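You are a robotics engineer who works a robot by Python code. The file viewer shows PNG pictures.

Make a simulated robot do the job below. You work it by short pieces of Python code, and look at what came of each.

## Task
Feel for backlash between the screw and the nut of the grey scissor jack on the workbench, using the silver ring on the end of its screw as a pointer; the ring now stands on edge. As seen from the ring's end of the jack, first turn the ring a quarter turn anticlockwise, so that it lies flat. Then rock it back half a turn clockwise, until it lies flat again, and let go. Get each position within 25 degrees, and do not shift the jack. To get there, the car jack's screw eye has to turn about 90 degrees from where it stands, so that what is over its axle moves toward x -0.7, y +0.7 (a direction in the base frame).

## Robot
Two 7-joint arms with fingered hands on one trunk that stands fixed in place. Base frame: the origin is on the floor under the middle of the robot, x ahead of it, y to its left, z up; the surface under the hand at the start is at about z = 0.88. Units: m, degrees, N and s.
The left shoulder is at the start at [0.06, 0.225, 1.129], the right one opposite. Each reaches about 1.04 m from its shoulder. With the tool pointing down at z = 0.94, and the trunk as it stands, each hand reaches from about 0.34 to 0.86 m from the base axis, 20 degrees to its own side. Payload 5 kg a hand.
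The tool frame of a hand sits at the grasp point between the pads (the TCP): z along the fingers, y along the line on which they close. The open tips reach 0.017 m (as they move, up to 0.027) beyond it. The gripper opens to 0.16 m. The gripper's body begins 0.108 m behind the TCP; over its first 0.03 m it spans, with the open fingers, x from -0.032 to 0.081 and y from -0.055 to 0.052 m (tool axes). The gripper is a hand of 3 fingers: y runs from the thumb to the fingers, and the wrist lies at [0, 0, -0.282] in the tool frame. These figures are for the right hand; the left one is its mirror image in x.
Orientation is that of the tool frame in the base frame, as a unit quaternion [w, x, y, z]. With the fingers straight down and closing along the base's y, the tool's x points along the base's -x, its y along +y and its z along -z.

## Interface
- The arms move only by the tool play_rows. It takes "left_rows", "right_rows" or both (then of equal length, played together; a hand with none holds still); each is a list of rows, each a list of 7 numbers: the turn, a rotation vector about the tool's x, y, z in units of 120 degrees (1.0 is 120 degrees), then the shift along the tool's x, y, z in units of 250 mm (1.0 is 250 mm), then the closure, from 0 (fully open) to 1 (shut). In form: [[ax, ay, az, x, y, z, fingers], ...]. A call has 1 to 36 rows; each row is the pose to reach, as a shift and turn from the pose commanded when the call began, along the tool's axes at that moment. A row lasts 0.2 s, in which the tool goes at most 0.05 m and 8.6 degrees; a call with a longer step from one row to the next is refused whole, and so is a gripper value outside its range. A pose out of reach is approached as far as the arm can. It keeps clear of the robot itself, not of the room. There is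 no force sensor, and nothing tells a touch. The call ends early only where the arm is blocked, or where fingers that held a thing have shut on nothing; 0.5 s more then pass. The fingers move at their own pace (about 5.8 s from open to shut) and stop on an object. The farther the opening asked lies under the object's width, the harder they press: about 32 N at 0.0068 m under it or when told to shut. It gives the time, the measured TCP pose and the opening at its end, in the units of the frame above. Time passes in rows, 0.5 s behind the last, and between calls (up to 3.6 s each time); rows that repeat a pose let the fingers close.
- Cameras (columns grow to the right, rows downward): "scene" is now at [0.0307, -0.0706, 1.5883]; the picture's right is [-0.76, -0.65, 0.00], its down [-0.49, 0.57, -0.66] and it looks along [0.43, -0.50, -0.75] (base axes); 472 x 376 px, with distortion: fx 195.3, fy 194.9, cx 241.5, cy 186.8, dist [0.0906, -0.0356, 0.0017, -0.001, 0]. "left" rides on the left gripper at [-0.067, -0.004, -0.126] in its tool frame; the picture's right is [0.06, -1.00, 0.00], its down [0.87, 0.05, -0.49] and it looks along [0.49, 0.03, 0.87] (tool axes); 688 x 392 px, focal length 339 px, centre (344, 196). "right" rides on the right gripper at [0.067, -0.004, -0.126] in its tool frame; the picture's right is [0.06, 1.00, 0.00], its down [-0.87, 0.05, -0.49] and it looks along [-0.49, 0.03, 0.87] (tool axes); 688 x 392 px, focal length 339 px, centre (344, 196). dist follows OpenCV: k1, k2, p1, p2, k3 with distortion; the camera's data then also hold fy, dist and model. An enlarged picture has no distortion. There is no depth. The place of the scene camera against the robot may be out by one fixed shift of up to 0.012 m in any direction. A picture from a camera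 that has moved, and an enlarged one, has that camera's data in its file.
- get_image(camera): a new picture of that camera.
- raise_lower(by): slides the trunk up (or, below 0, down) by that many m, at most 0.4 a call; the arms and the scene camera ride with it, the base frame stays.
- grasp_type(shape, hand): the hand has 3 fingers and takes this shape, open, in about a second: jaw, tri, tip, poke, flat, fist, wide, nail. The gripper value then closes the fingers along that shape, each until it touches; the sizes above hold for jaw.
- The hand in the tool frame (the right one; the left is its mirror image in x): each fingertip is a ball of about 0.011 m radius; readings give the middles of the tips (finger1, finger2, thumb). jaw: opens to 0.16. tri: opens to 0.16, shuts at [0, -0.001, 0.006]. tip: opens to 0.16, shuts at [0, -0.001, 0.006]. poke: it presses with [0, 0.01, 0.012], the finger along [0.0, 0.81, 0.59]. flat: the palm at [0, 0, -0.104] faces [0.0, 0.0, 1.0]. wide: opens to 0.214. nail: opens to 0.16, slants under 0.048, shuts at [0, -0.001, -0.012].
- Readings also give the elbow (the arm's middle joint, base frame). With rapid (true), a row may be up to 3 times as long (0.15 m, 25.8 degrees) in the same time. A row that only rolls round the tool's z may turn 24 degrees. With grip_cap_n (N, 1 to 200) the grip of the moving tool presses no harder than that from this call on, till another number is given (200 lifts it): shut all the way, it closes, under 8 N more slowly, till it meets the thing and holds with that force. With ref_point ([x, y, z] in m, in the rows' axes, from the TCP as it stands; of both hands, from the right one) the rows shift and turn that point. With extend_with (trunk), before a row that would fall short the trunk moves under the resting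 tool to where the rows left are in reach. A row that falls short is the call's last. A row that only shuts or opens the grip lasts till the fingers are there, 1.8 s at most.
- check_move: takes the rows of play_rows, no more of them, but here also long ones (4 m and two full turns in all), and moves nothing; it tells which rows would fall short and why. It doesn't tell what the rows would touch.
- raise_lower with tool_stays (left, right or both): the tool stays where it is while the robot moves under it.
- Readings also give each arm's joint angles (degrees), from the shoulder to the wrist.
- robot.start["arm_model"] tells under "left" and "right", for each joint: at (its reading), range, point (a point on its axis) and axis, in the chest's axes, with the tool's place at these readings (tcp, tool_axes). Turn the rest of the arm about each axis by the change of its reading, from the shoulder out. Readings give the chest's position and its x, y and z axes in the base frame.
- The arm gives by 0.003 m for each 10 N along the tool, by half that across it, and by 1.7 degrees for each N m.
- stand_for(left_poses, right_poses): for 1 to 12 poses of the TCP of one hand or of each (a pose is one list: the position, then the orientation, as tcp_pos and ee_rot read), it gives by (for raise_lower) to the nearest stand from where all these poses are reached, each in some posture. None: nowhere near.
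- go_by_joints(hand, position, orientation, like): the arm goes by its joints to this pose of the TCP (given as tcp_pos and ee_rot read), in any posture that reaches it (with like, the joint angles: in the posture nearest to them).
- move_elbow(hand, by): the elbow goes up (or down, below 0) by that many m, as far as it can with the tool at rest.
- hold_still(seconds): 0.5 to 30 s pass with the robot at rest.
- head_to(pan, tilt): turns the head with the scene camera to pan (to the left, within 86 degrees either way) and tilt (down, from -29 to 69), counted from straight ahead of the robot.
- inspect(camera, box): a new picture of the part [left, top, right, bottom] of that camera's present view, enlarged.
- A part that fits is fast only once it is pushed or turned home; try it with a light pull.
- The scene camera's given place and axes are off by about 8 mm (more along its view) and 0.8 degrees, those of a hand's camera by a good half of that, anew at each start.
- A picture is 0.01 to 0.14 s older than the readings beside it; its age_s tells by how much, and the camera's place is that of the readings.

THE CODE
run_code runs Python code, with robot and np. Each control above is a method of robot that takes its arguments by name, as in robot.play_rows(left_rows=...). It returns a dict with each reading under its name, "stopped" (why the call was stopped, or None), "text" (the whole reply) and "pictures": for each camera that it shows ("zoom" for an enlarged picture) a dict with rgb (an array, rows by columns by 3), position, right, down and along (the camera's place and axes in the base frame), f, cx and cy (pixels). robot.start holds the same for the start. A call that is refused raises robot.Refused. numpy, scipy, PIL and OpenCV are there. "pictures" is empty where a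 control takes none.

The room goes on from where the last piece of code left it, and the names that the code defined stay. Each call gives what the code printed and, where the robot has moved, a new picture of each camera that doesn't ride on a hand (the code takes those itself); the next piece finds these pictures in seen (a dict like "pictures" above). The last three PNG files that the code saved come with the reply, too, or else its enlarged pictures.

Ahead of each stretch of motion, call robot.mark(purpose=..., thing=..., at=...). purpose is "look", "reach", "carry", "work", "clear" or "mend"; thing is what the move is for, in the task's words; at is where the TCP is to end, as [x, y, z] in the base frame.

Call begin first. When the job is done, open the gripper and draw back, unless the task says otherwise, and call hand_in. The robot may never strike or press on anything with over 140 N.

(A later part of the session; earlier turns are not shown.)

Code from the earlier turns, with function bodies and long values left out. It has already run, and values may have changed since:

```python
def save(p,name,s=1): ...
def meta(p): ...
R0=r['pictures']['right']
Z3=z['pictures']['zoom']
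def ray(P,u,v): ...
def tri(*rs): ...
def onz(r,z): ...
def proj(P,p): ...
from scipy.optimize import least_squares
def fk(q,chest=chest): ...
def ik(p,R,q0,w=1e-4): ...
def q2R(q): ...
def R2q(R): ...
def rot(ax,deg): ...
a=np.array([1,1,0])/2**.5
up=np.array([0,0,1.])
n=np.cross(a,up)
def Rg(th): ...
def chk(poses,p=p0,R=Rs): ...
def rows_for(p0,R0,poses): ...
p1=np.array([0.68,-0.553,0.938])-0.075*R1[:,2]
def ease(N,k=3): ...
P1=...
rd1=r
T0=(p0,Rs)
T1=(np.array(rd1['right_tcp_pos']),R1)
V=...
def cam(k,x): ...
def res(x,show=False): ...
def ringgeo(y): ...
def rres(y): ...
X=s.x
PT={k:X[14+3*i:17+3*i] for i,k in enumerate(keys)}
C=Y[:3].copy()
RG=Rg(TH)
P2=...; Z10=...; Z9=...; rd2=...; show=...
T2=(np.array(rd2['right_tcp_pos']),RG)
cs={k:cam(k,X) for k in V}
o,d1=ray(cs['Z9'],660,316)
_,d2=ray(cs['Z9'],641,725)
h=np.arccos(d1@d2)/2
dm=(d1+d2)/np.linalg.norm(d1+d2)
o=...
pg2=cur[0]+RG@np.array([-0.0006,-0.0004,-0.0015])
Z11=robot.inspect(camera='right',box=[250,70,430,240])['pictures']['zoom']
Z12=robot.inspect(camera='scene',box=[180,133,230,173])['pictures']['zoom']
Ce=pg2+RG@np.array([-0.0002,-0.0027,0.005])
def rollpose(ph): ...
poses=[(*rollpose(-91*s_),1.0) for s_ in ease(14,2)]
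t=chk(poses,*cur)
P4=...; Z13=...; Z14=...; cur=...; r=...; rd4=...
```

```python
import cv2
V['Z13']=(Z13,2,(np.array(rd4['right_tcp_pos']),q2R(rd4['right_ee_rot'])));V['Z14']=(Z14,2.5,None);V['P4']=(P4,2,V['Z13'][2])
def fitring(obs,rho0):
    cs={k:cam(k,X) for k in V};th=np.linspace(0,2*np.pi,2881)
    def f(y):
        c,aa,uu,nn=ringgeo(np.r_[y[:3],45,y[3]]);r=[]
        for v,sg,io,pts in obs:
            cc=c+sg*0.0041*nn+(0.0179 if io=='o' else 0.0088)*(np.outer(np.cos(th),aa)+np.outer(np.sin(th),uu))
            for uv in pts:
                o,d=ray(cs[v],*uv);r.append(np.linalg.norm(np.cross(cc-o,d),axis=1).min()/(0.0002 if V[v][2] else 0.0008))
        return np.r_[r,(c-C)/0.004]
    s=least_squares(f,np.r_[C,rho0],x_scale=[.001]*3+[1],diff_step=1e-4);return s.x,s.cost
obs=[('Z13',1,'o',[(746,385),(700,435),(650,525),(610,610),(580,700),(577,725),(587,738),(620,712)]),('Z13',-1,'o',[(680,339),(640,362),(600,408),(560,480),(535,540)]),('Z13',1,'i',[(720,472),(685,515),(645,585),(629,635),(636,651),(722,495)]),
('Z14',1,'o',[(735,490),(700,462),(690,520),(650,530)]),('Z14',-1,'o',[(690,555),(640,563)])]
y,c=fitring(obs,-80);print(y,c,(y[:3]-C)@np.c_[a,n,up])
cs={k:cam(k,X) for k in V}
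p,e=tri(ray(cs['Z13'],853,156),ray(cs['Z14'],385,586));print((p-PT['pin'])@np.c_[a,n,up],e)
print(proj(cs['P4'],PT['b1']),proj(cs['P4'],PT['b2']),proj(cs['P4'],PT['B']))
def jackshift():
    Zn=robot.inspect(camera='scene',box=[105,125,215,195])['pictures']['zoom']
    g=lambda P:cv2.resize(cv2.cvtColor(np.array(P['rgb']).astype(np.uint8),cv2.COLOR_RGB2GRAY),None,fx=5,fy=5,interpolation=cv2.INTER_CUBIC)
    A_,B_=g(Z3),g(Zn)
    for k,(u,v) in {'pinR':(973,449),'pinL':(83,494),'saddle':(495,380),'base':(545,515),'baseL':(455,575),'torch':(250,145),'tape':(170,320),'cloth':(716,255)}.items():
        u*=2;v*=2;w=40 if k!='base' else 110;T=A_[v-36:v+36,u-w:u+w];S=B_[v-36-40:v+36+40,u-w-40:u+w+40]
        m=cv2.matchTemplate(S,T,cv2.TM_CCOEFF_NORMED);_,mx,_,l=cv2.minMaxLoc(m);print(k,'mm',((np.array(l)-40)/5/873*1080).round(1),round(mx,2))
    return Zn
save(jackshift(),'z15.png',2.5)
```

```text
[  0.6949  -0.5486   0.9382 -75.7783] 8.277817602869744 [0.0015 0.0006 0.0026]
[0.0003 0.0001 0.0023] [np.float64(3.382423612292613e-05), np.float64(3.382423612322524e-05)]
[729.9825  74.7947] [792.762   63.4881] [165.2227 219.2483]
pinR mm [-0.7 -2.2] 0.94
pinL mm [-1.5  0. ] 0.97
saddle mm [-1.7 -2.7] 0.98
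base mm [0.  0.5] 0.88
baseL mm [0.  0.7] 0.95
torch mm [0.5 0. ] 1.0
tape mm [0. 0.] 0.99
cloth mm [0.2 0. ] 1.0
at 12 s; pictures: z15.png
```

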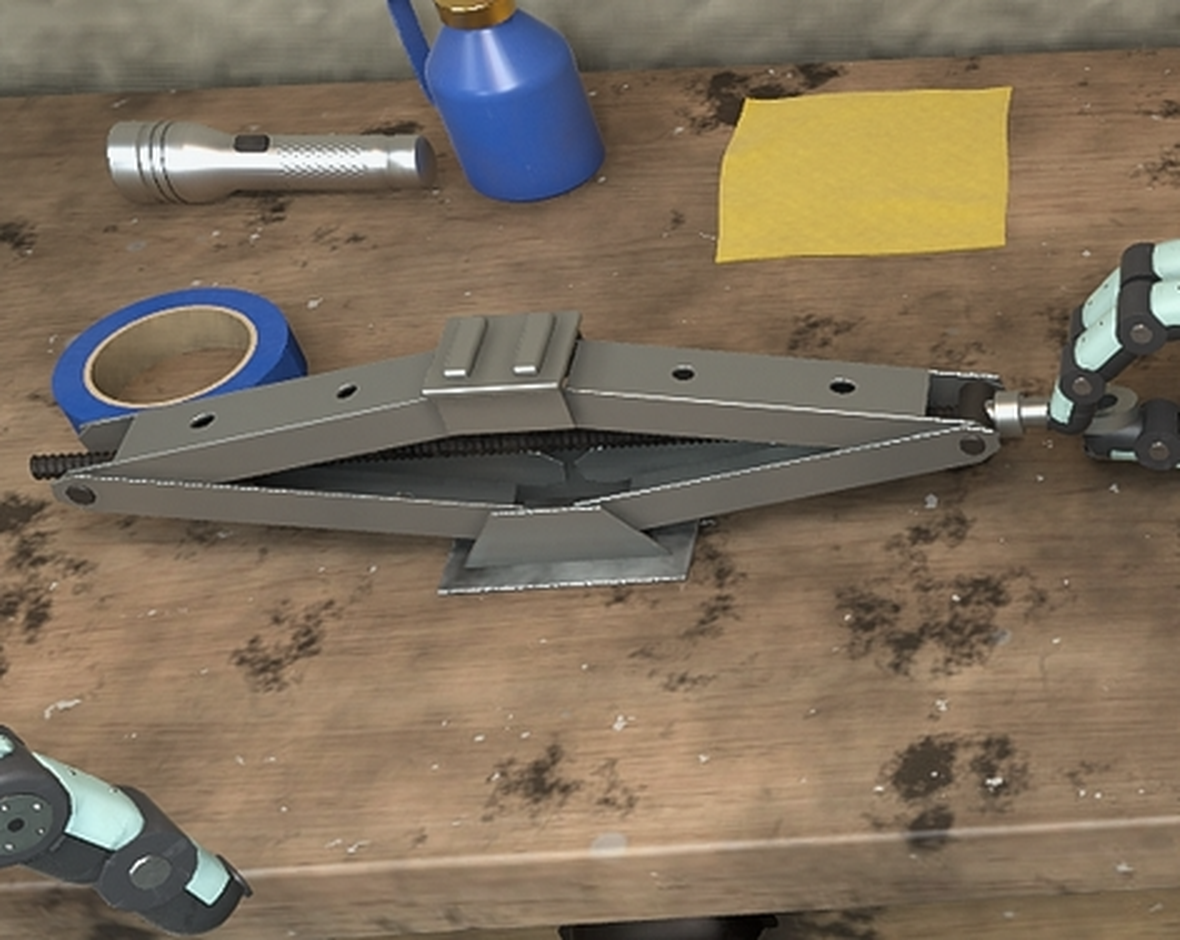

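```python
def rp(ph):
    p,R=rollpose(ph)
    return p+up*np.interp(ph,[-103,0,103],[-0.0008,-0.0002,-0.0010]),R
poses=[(*rp(ph),1.0) for ph in (-95,-100,-103)]
robot.mark(purpose='work',thing='silver ring: quarter turn anticlockwise',at=[float(x) for x in poses[-1][0]])
r=robot.play_rows(right_rows=rows_for(*cur,poses));cur=poses[-1][:2];show(r);rd5=r
Z16=robot.inspect(camera='right',box=[250,70,430,240])['pictures']['zoom'];save(Z16,'z16.png',2)
ft=np.array(r['right_fingertips'])
if r['stopped'] is None and ft[0,1]>0.011 and ft[2,1]<-0.011:
    poses=[(*rp(-103+204*s_),1.0) for s_ in ease(27,2)]
    robot.mark(purpose='work',thing='silver ring: half turn clockwise',at=[float(x) for x in poses[-1][0]])
    r=robot.play_rows(right_rows=rows_for(*cur,poses));cur=poses[-1][:2];show(r);rd6=r
    Z17=robot.inspect(camera='right',box=[250,70,430,240])['pictures']['zoom'];save(Z17,'z17.png',2)
    Z18=robot.inspect(camera='scene',box=[180,133,230,173])['pictures']['zoom'];save(Z18,'z18.png',2.5)
    print(cur[0],R2q(cur[1]));jackshift()
```

```text
time_s: 13.4
right_tcp_pos: [0.6924, -0.5502, 0.9408]
right_ee_rot: [0.277, 0.234, 0.793, 0.488]
right_width: 0.0024
right_shape: jaw
right_fingertips: [[0.0159, 0.0154, 0.0078], [-0.015, 0.0093, 0.0049], [-0.0003, -0.0148, 0.0045]]
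right_joint angles: [58.1, 52.9, 18.6, 64.8, 24.4, 75.8, -155.9]
right_elbow: [0.251, -0.5663, 1.2285]
right joints allow a turn about the tool's z of: [360.0, -50.0]
chest position: [0.0, -0.0009, 1.1278]
stopped None
time_s: 19.1
right_tcp_pos: [0.6857, -0.5553, 0.9352]
right_ee_rot: [-0.533, 0.735, -0.386, 0.164]
right_width: 0.0008
right_shape: jaw
right_fingertips: [[0.0152, 0.0104, 0.0075], [-0.0156, 0.011, 0.0071], [0.0001, -0.0123, 0.0036]]
right_joint angles: [36.8, 55.0, -25.8, 63.1, 46.2, 100.0, 28.5]
right_elbow: [0.332, -0.5039, 1.2428]
right joints allow a turn about the tool's z of: [160.0, -260.0]
chest position: [0.0, -0.0007, 1.128]
stopped None
[ 0.6849 -0.556   0.9336] [np.float64(-0.5278199640458213), np.float64(0.7362774793133936), np.float64(-0.39148568007087076), np.float64(0.16137075729521452)]
pinR mm [1.2 2.7] 0.93
pinL mm [1.7 1.7] 0.92
saddle mm [2.5 4.5] 0.96
base mm [0.5 0.2] 0.93
baseL mm [1. 0.] 0.95
torch mm [0.  0.2] 1.0
tape mm [0.7 0. ] 0.99
cloth mm [0.  0.2] 1.0
at 19 s; pictures: scene, z16.png, z17.png, z18.png
```

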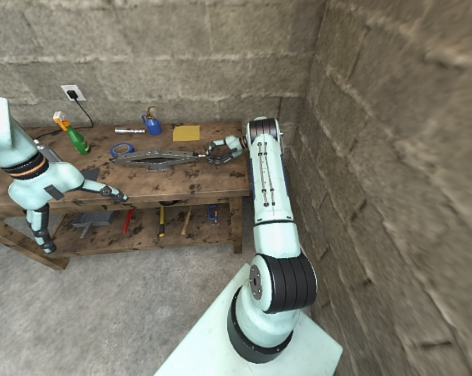

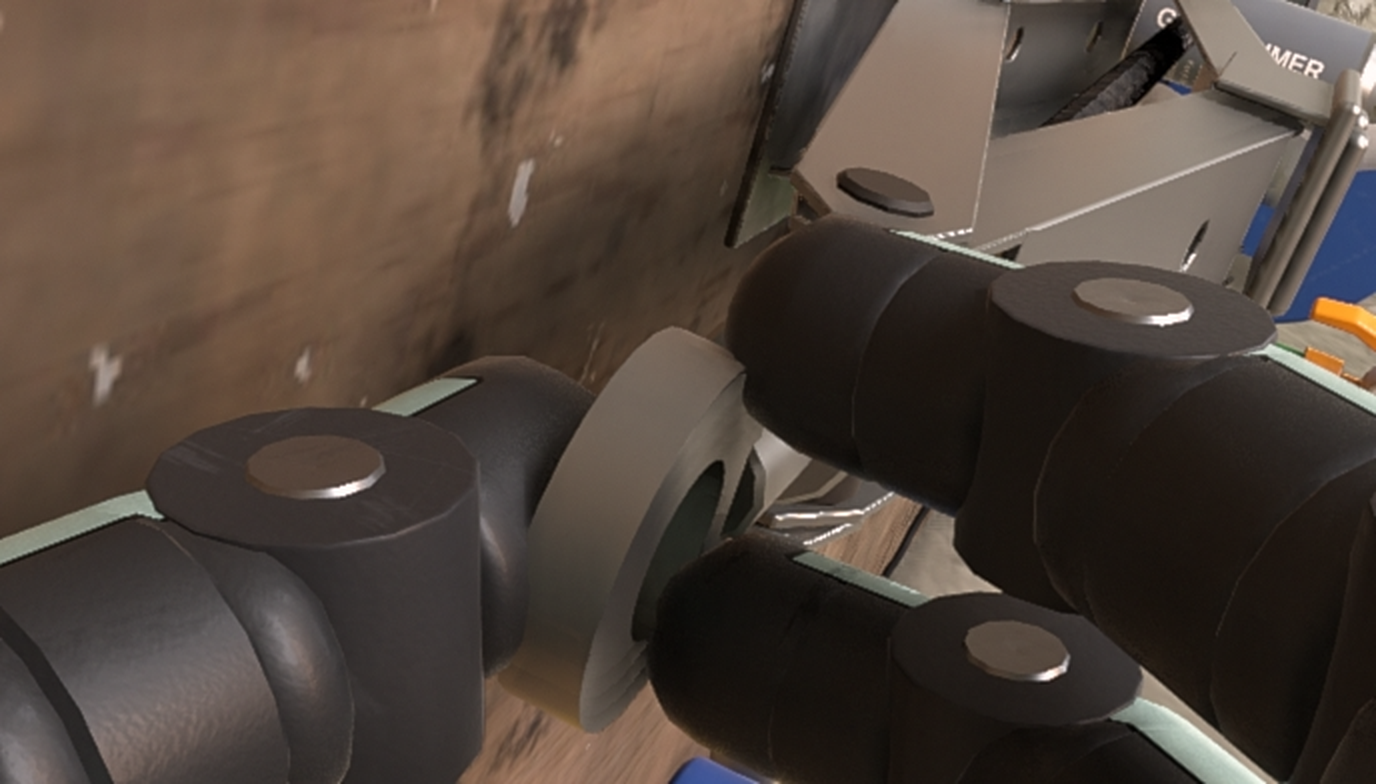

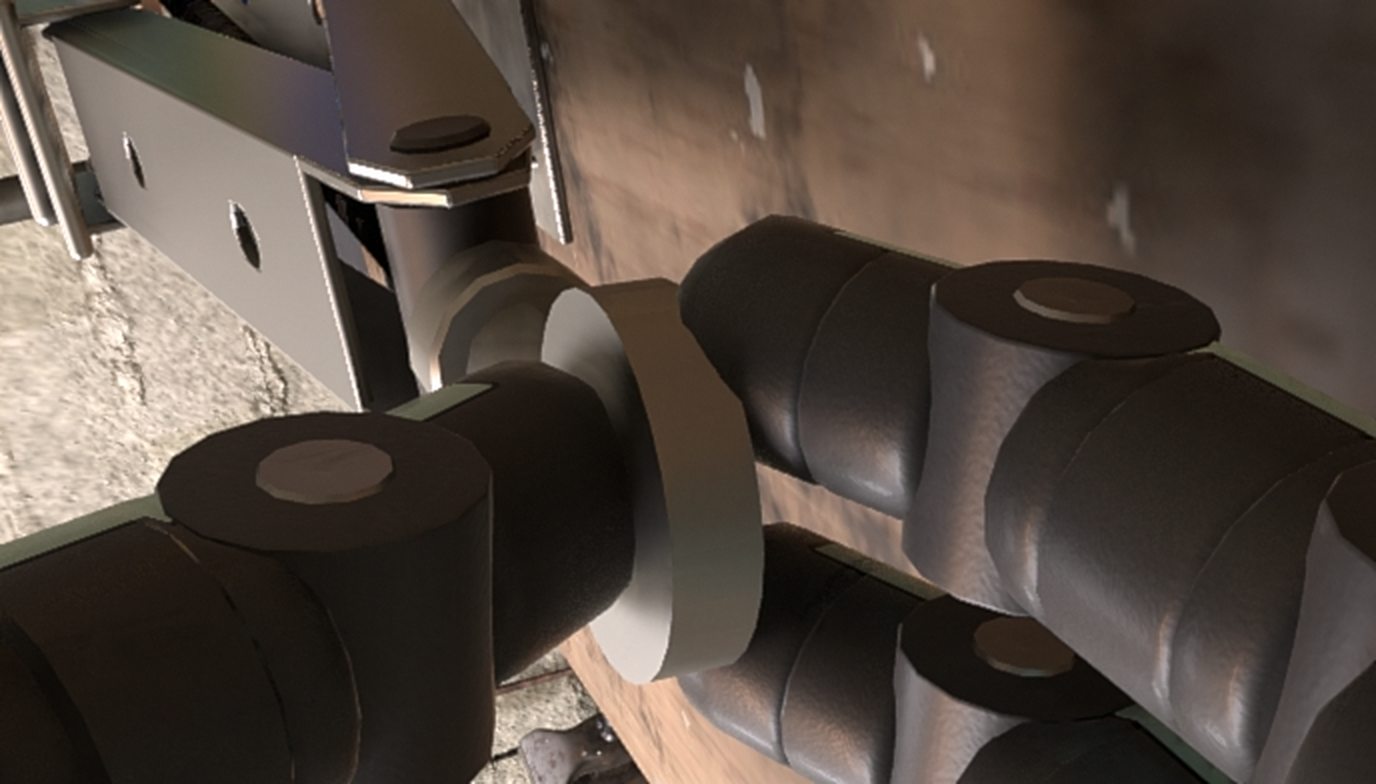

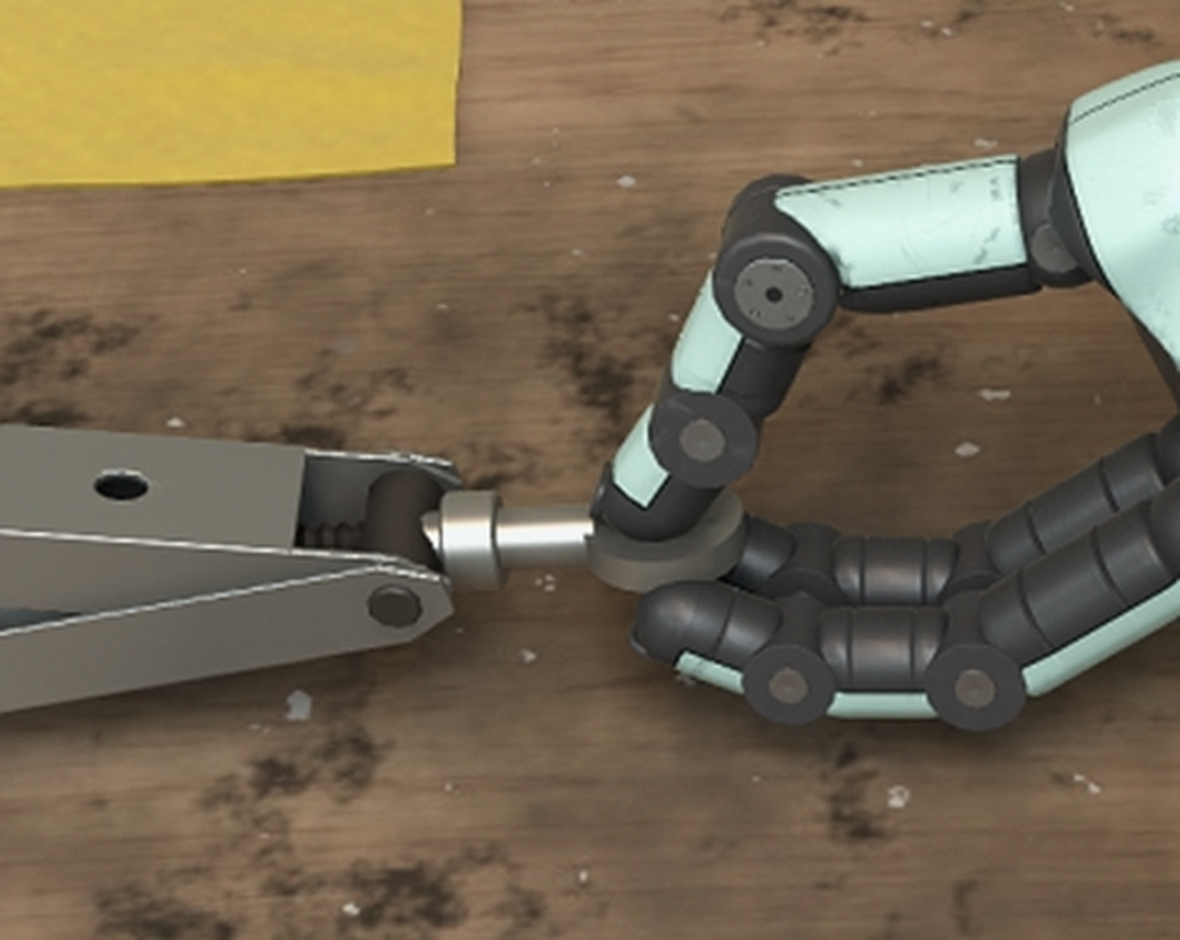

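```python
V['Z16']=(Z16,2,(np.array(rd5['right_tcp_pos']),q2R(rd5['right_ee_rot'])))
V['Z17']=(Z17,2,(np.array(rd6['right_tcp_pos']),q2R(rd6['right_ee_rot'])));V['Z18']=(Z18,2.5,None)
y,c=fitring([('Z16',1,'o',[(745,370),(700,420),(650,510),(610,600),(585,675),(580,715),(592,733),(630,700)]),('Z16',-1,'o',[(673,327),(635,350),(595,400),(555,470),(530,530)]),('Z16',1,'i',[(720,460),(685,500),(648,570),(633,625),(640,640),(723,485)])],-88);print(y,c,(y[:3]-C)@np.c_[a,n,up])
y,c=fitring([('Z17',-1,'o',[(542,345),(550,303),(573,288),(605,315),(640,390),(665,490),(672,600),(662,662),(640,683),(610,662)]),('Z17',1,'o',[(665,279),(756,465),(764,560),(757,625),(740,660)]),
('Z18',-1,'o',[(745,515),(660,561),(610,552),(715,547)]),('Z18',1,'o',[(640,591),(603,578),(735,562)])],98);print(y,c,(y[:3]-C)@np.c_[a,n,up]);yend=y
cs={k:cam(k,X) for k in V}
Tm=V['Z17'][2]
print('ring in tool',Tm[1].T@(y[:3]-Tm[0]))
for k,uv in (('knuckle',(975,688)),('dist',(788,685))):
    o,d=ray(cs['Z18'],*uv);o=Tm[1].T@(o-Tm[0]);d=Tm[1].T@d;pt=o+d*(-0.0268-o[0])/d[0];print(k,pt,(Tm[1]@(pt*[-1,1,1])+Tm[0])[2]-0.012-0.88)
```

```text
[  0.6954  -0.5488   0.9396 -88.4364] 2.2908169871923283 [0.0016 0.0011 0.004 ]
[ 0.6914 -0.5487  0.934  96.5306] 3.582025196101065 [-0.0011 -0.0018 -0.0015]
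ring in tool [-0.001  -0.0021  0.0085]
knuckle [-0.0268  0.0483 -0.046 ] 0.01203273903945734
dist [-0.0268  0.0314 -0.0081] 0.013093381090085843
at 19 s; pictures: none, as the robot has not moved
```

```python
pc,Rc=cur
path=[(0,0,0.885),(0.004,0.0015,0.86),(0.014,0.003,0.845),(0.028,0.004,0.84),(0.043,0.010,0.82),(0.056,0.022,0.785),(0.066,0.038,0.75),(0.074,0.056,0.715),(0.080,0.075,0.68),(0.085,0.094,0.645),(0.088,0.112,0.61),(0.090,0.128,0.575),(0.091,0.140,0.54),(0.092,0.148,0.505),(0.092,0.152,0.45)]
poses=[(pc-a*b+up*h,Rc,g) for b,h,g in path]
t=chk(poses,*cur);print(t)
if t.startswith('every'):
    robot.mark(purpose='clear',thing='silver ring on the jack screw',at=[float(x) for x in poses[-1][0]])
    r=robot.play_rows(right_rows=rows_for(*cur,poses));cur=poses[-1][:2];show(r);rd7=r
    P7=robot.get_image(camera='right')['pictures']['right'];save(P7,'r7.png',2)
    Z19=robot.inspect(camera='scene',box=[180,141,220,173])['pictures']['zoom'];save(Z19,'z19.png',2)
    save(jackshift(),'z20.png',2.5)
```

```text
every row is in reach
time_s: 23.6
right_tcp_pos: [0.6215, -0.619, 1.0856]
right_ee_rot: [-0.529, 0.736, -0.392, 0.161]
right_width: 0.0769
right_shape: jaw
right_fingertips: [[0.0149, 0.0483, 0.0064], [-0.0148, 0.0492, 0.0068], [0.0002, -0.0509, 0.0048]]
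right_joint angles: [41.0, 42.1, -26.6, 59.7, 32.7, 114.2, 33.1]
right_elbow: [0.2696, -0.5152, 1.3152]
right joints allow a turn about the tool's z of: [170.0, -260.0]
chest position: [0.0, -0.0009, 1.128]
stopped None
pinR mm [1.2 2.7] 0.93
pinL mm [1.5 1.7] 0.93
saddle mm [2.5 4.5] 0.96
base mm [0.5 0.2] 0.93
baseL mm [1. 0.] 0.96
torch mm [0. 0.] 1.0
tape mm [0.2 0. ] 1.0
cloth mm [0. 0.] 1.0
at 24 s; pictures: scene, r7.png, z19.png, z20.png
```

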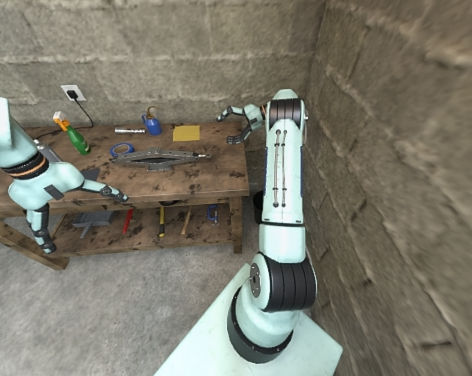

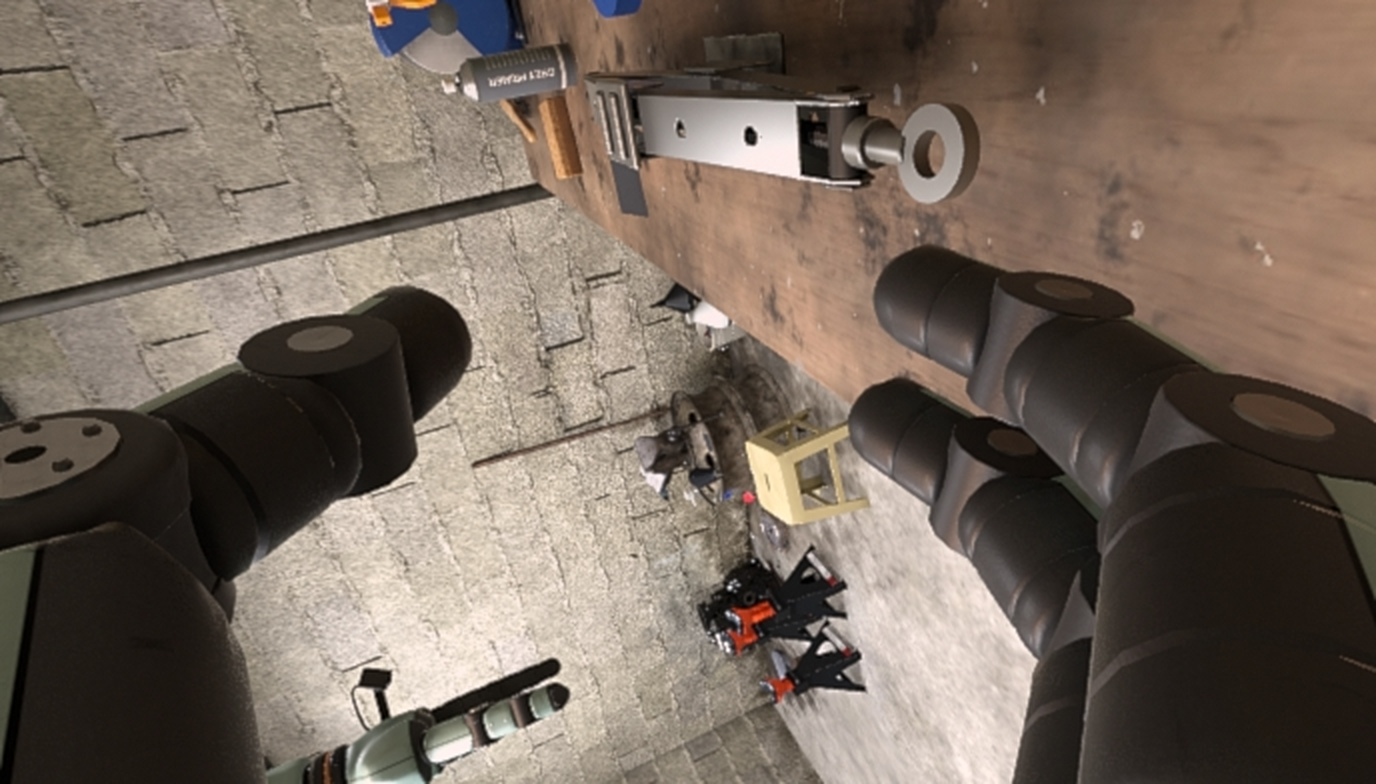

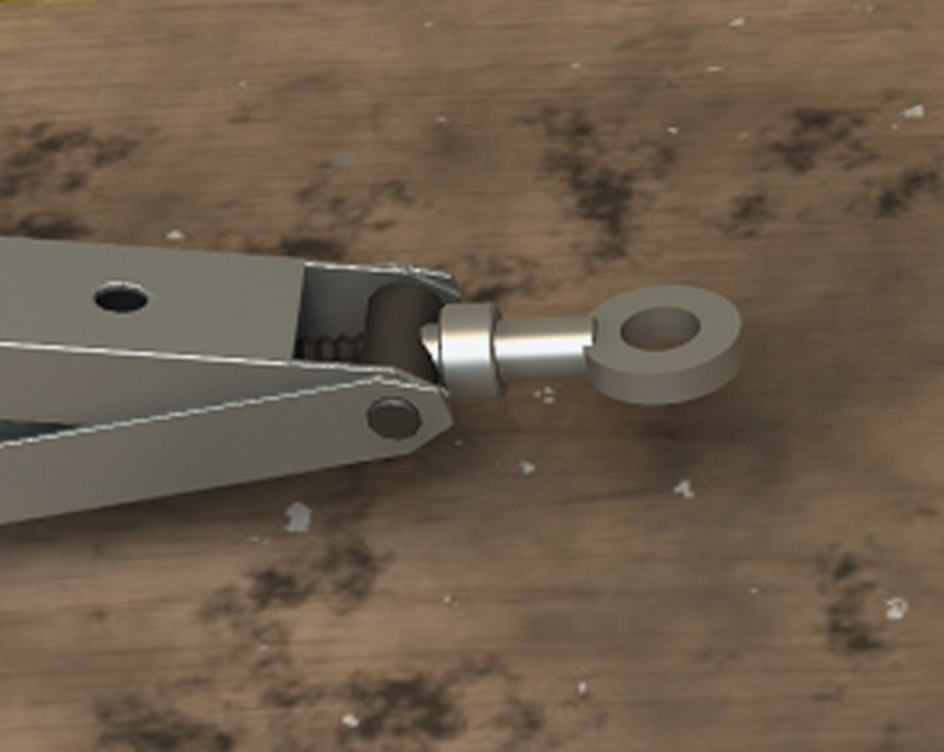

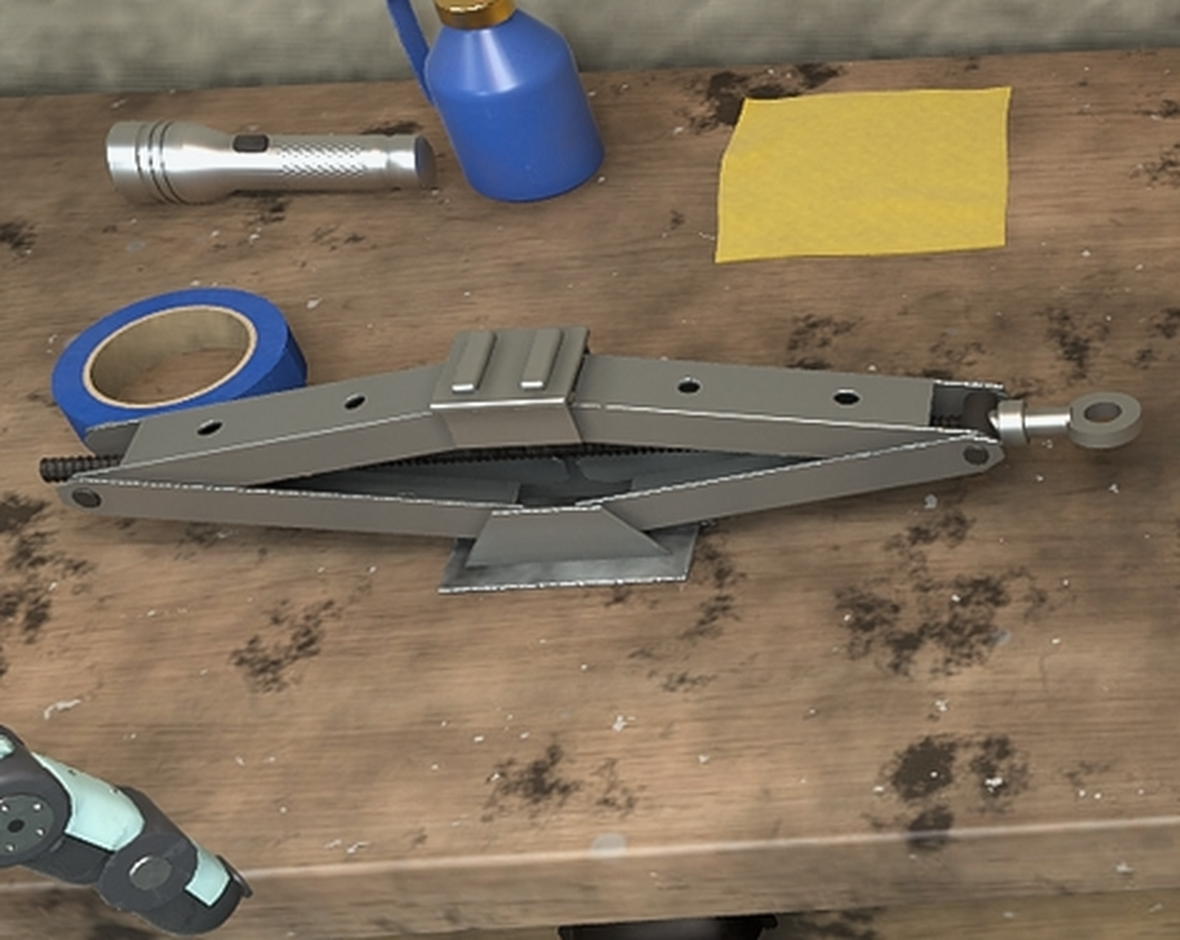

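```python
V['P7']=(P7,2,(np.array(rd7['right_tcp_pos']),q2R(rd7['right_ee_rot'])));V['Z19']=(Z19,2,None)
y,c=fitring([('P7',-1,'o',[(932,103),(964,150),(930,203),(899,160),(955,120),(953,187),(908,120)]),('P7',1,'o',[(979,150)]),
('Z19',-1,'o',[(670,285),(742,322),(650,375),(610,299),(715,359)]),('Z19',1,'o',[(652,404),(715,389)]),('Z19',-1,'i',[(621,332),(700,326),(662,307),(658,352)])],92);print(y,c,(y[:3]-C)@np.c_[a,n,up])
```

```text
[ 0.694  -0.5484  0.9335 94.9008] 31.08363114593995 [ 0.001  -0.0002 -0.002 ]
at 24 s; pictures: none, as the robot has not moved
```

Request:
hand_in()

```text
Handed in.
```

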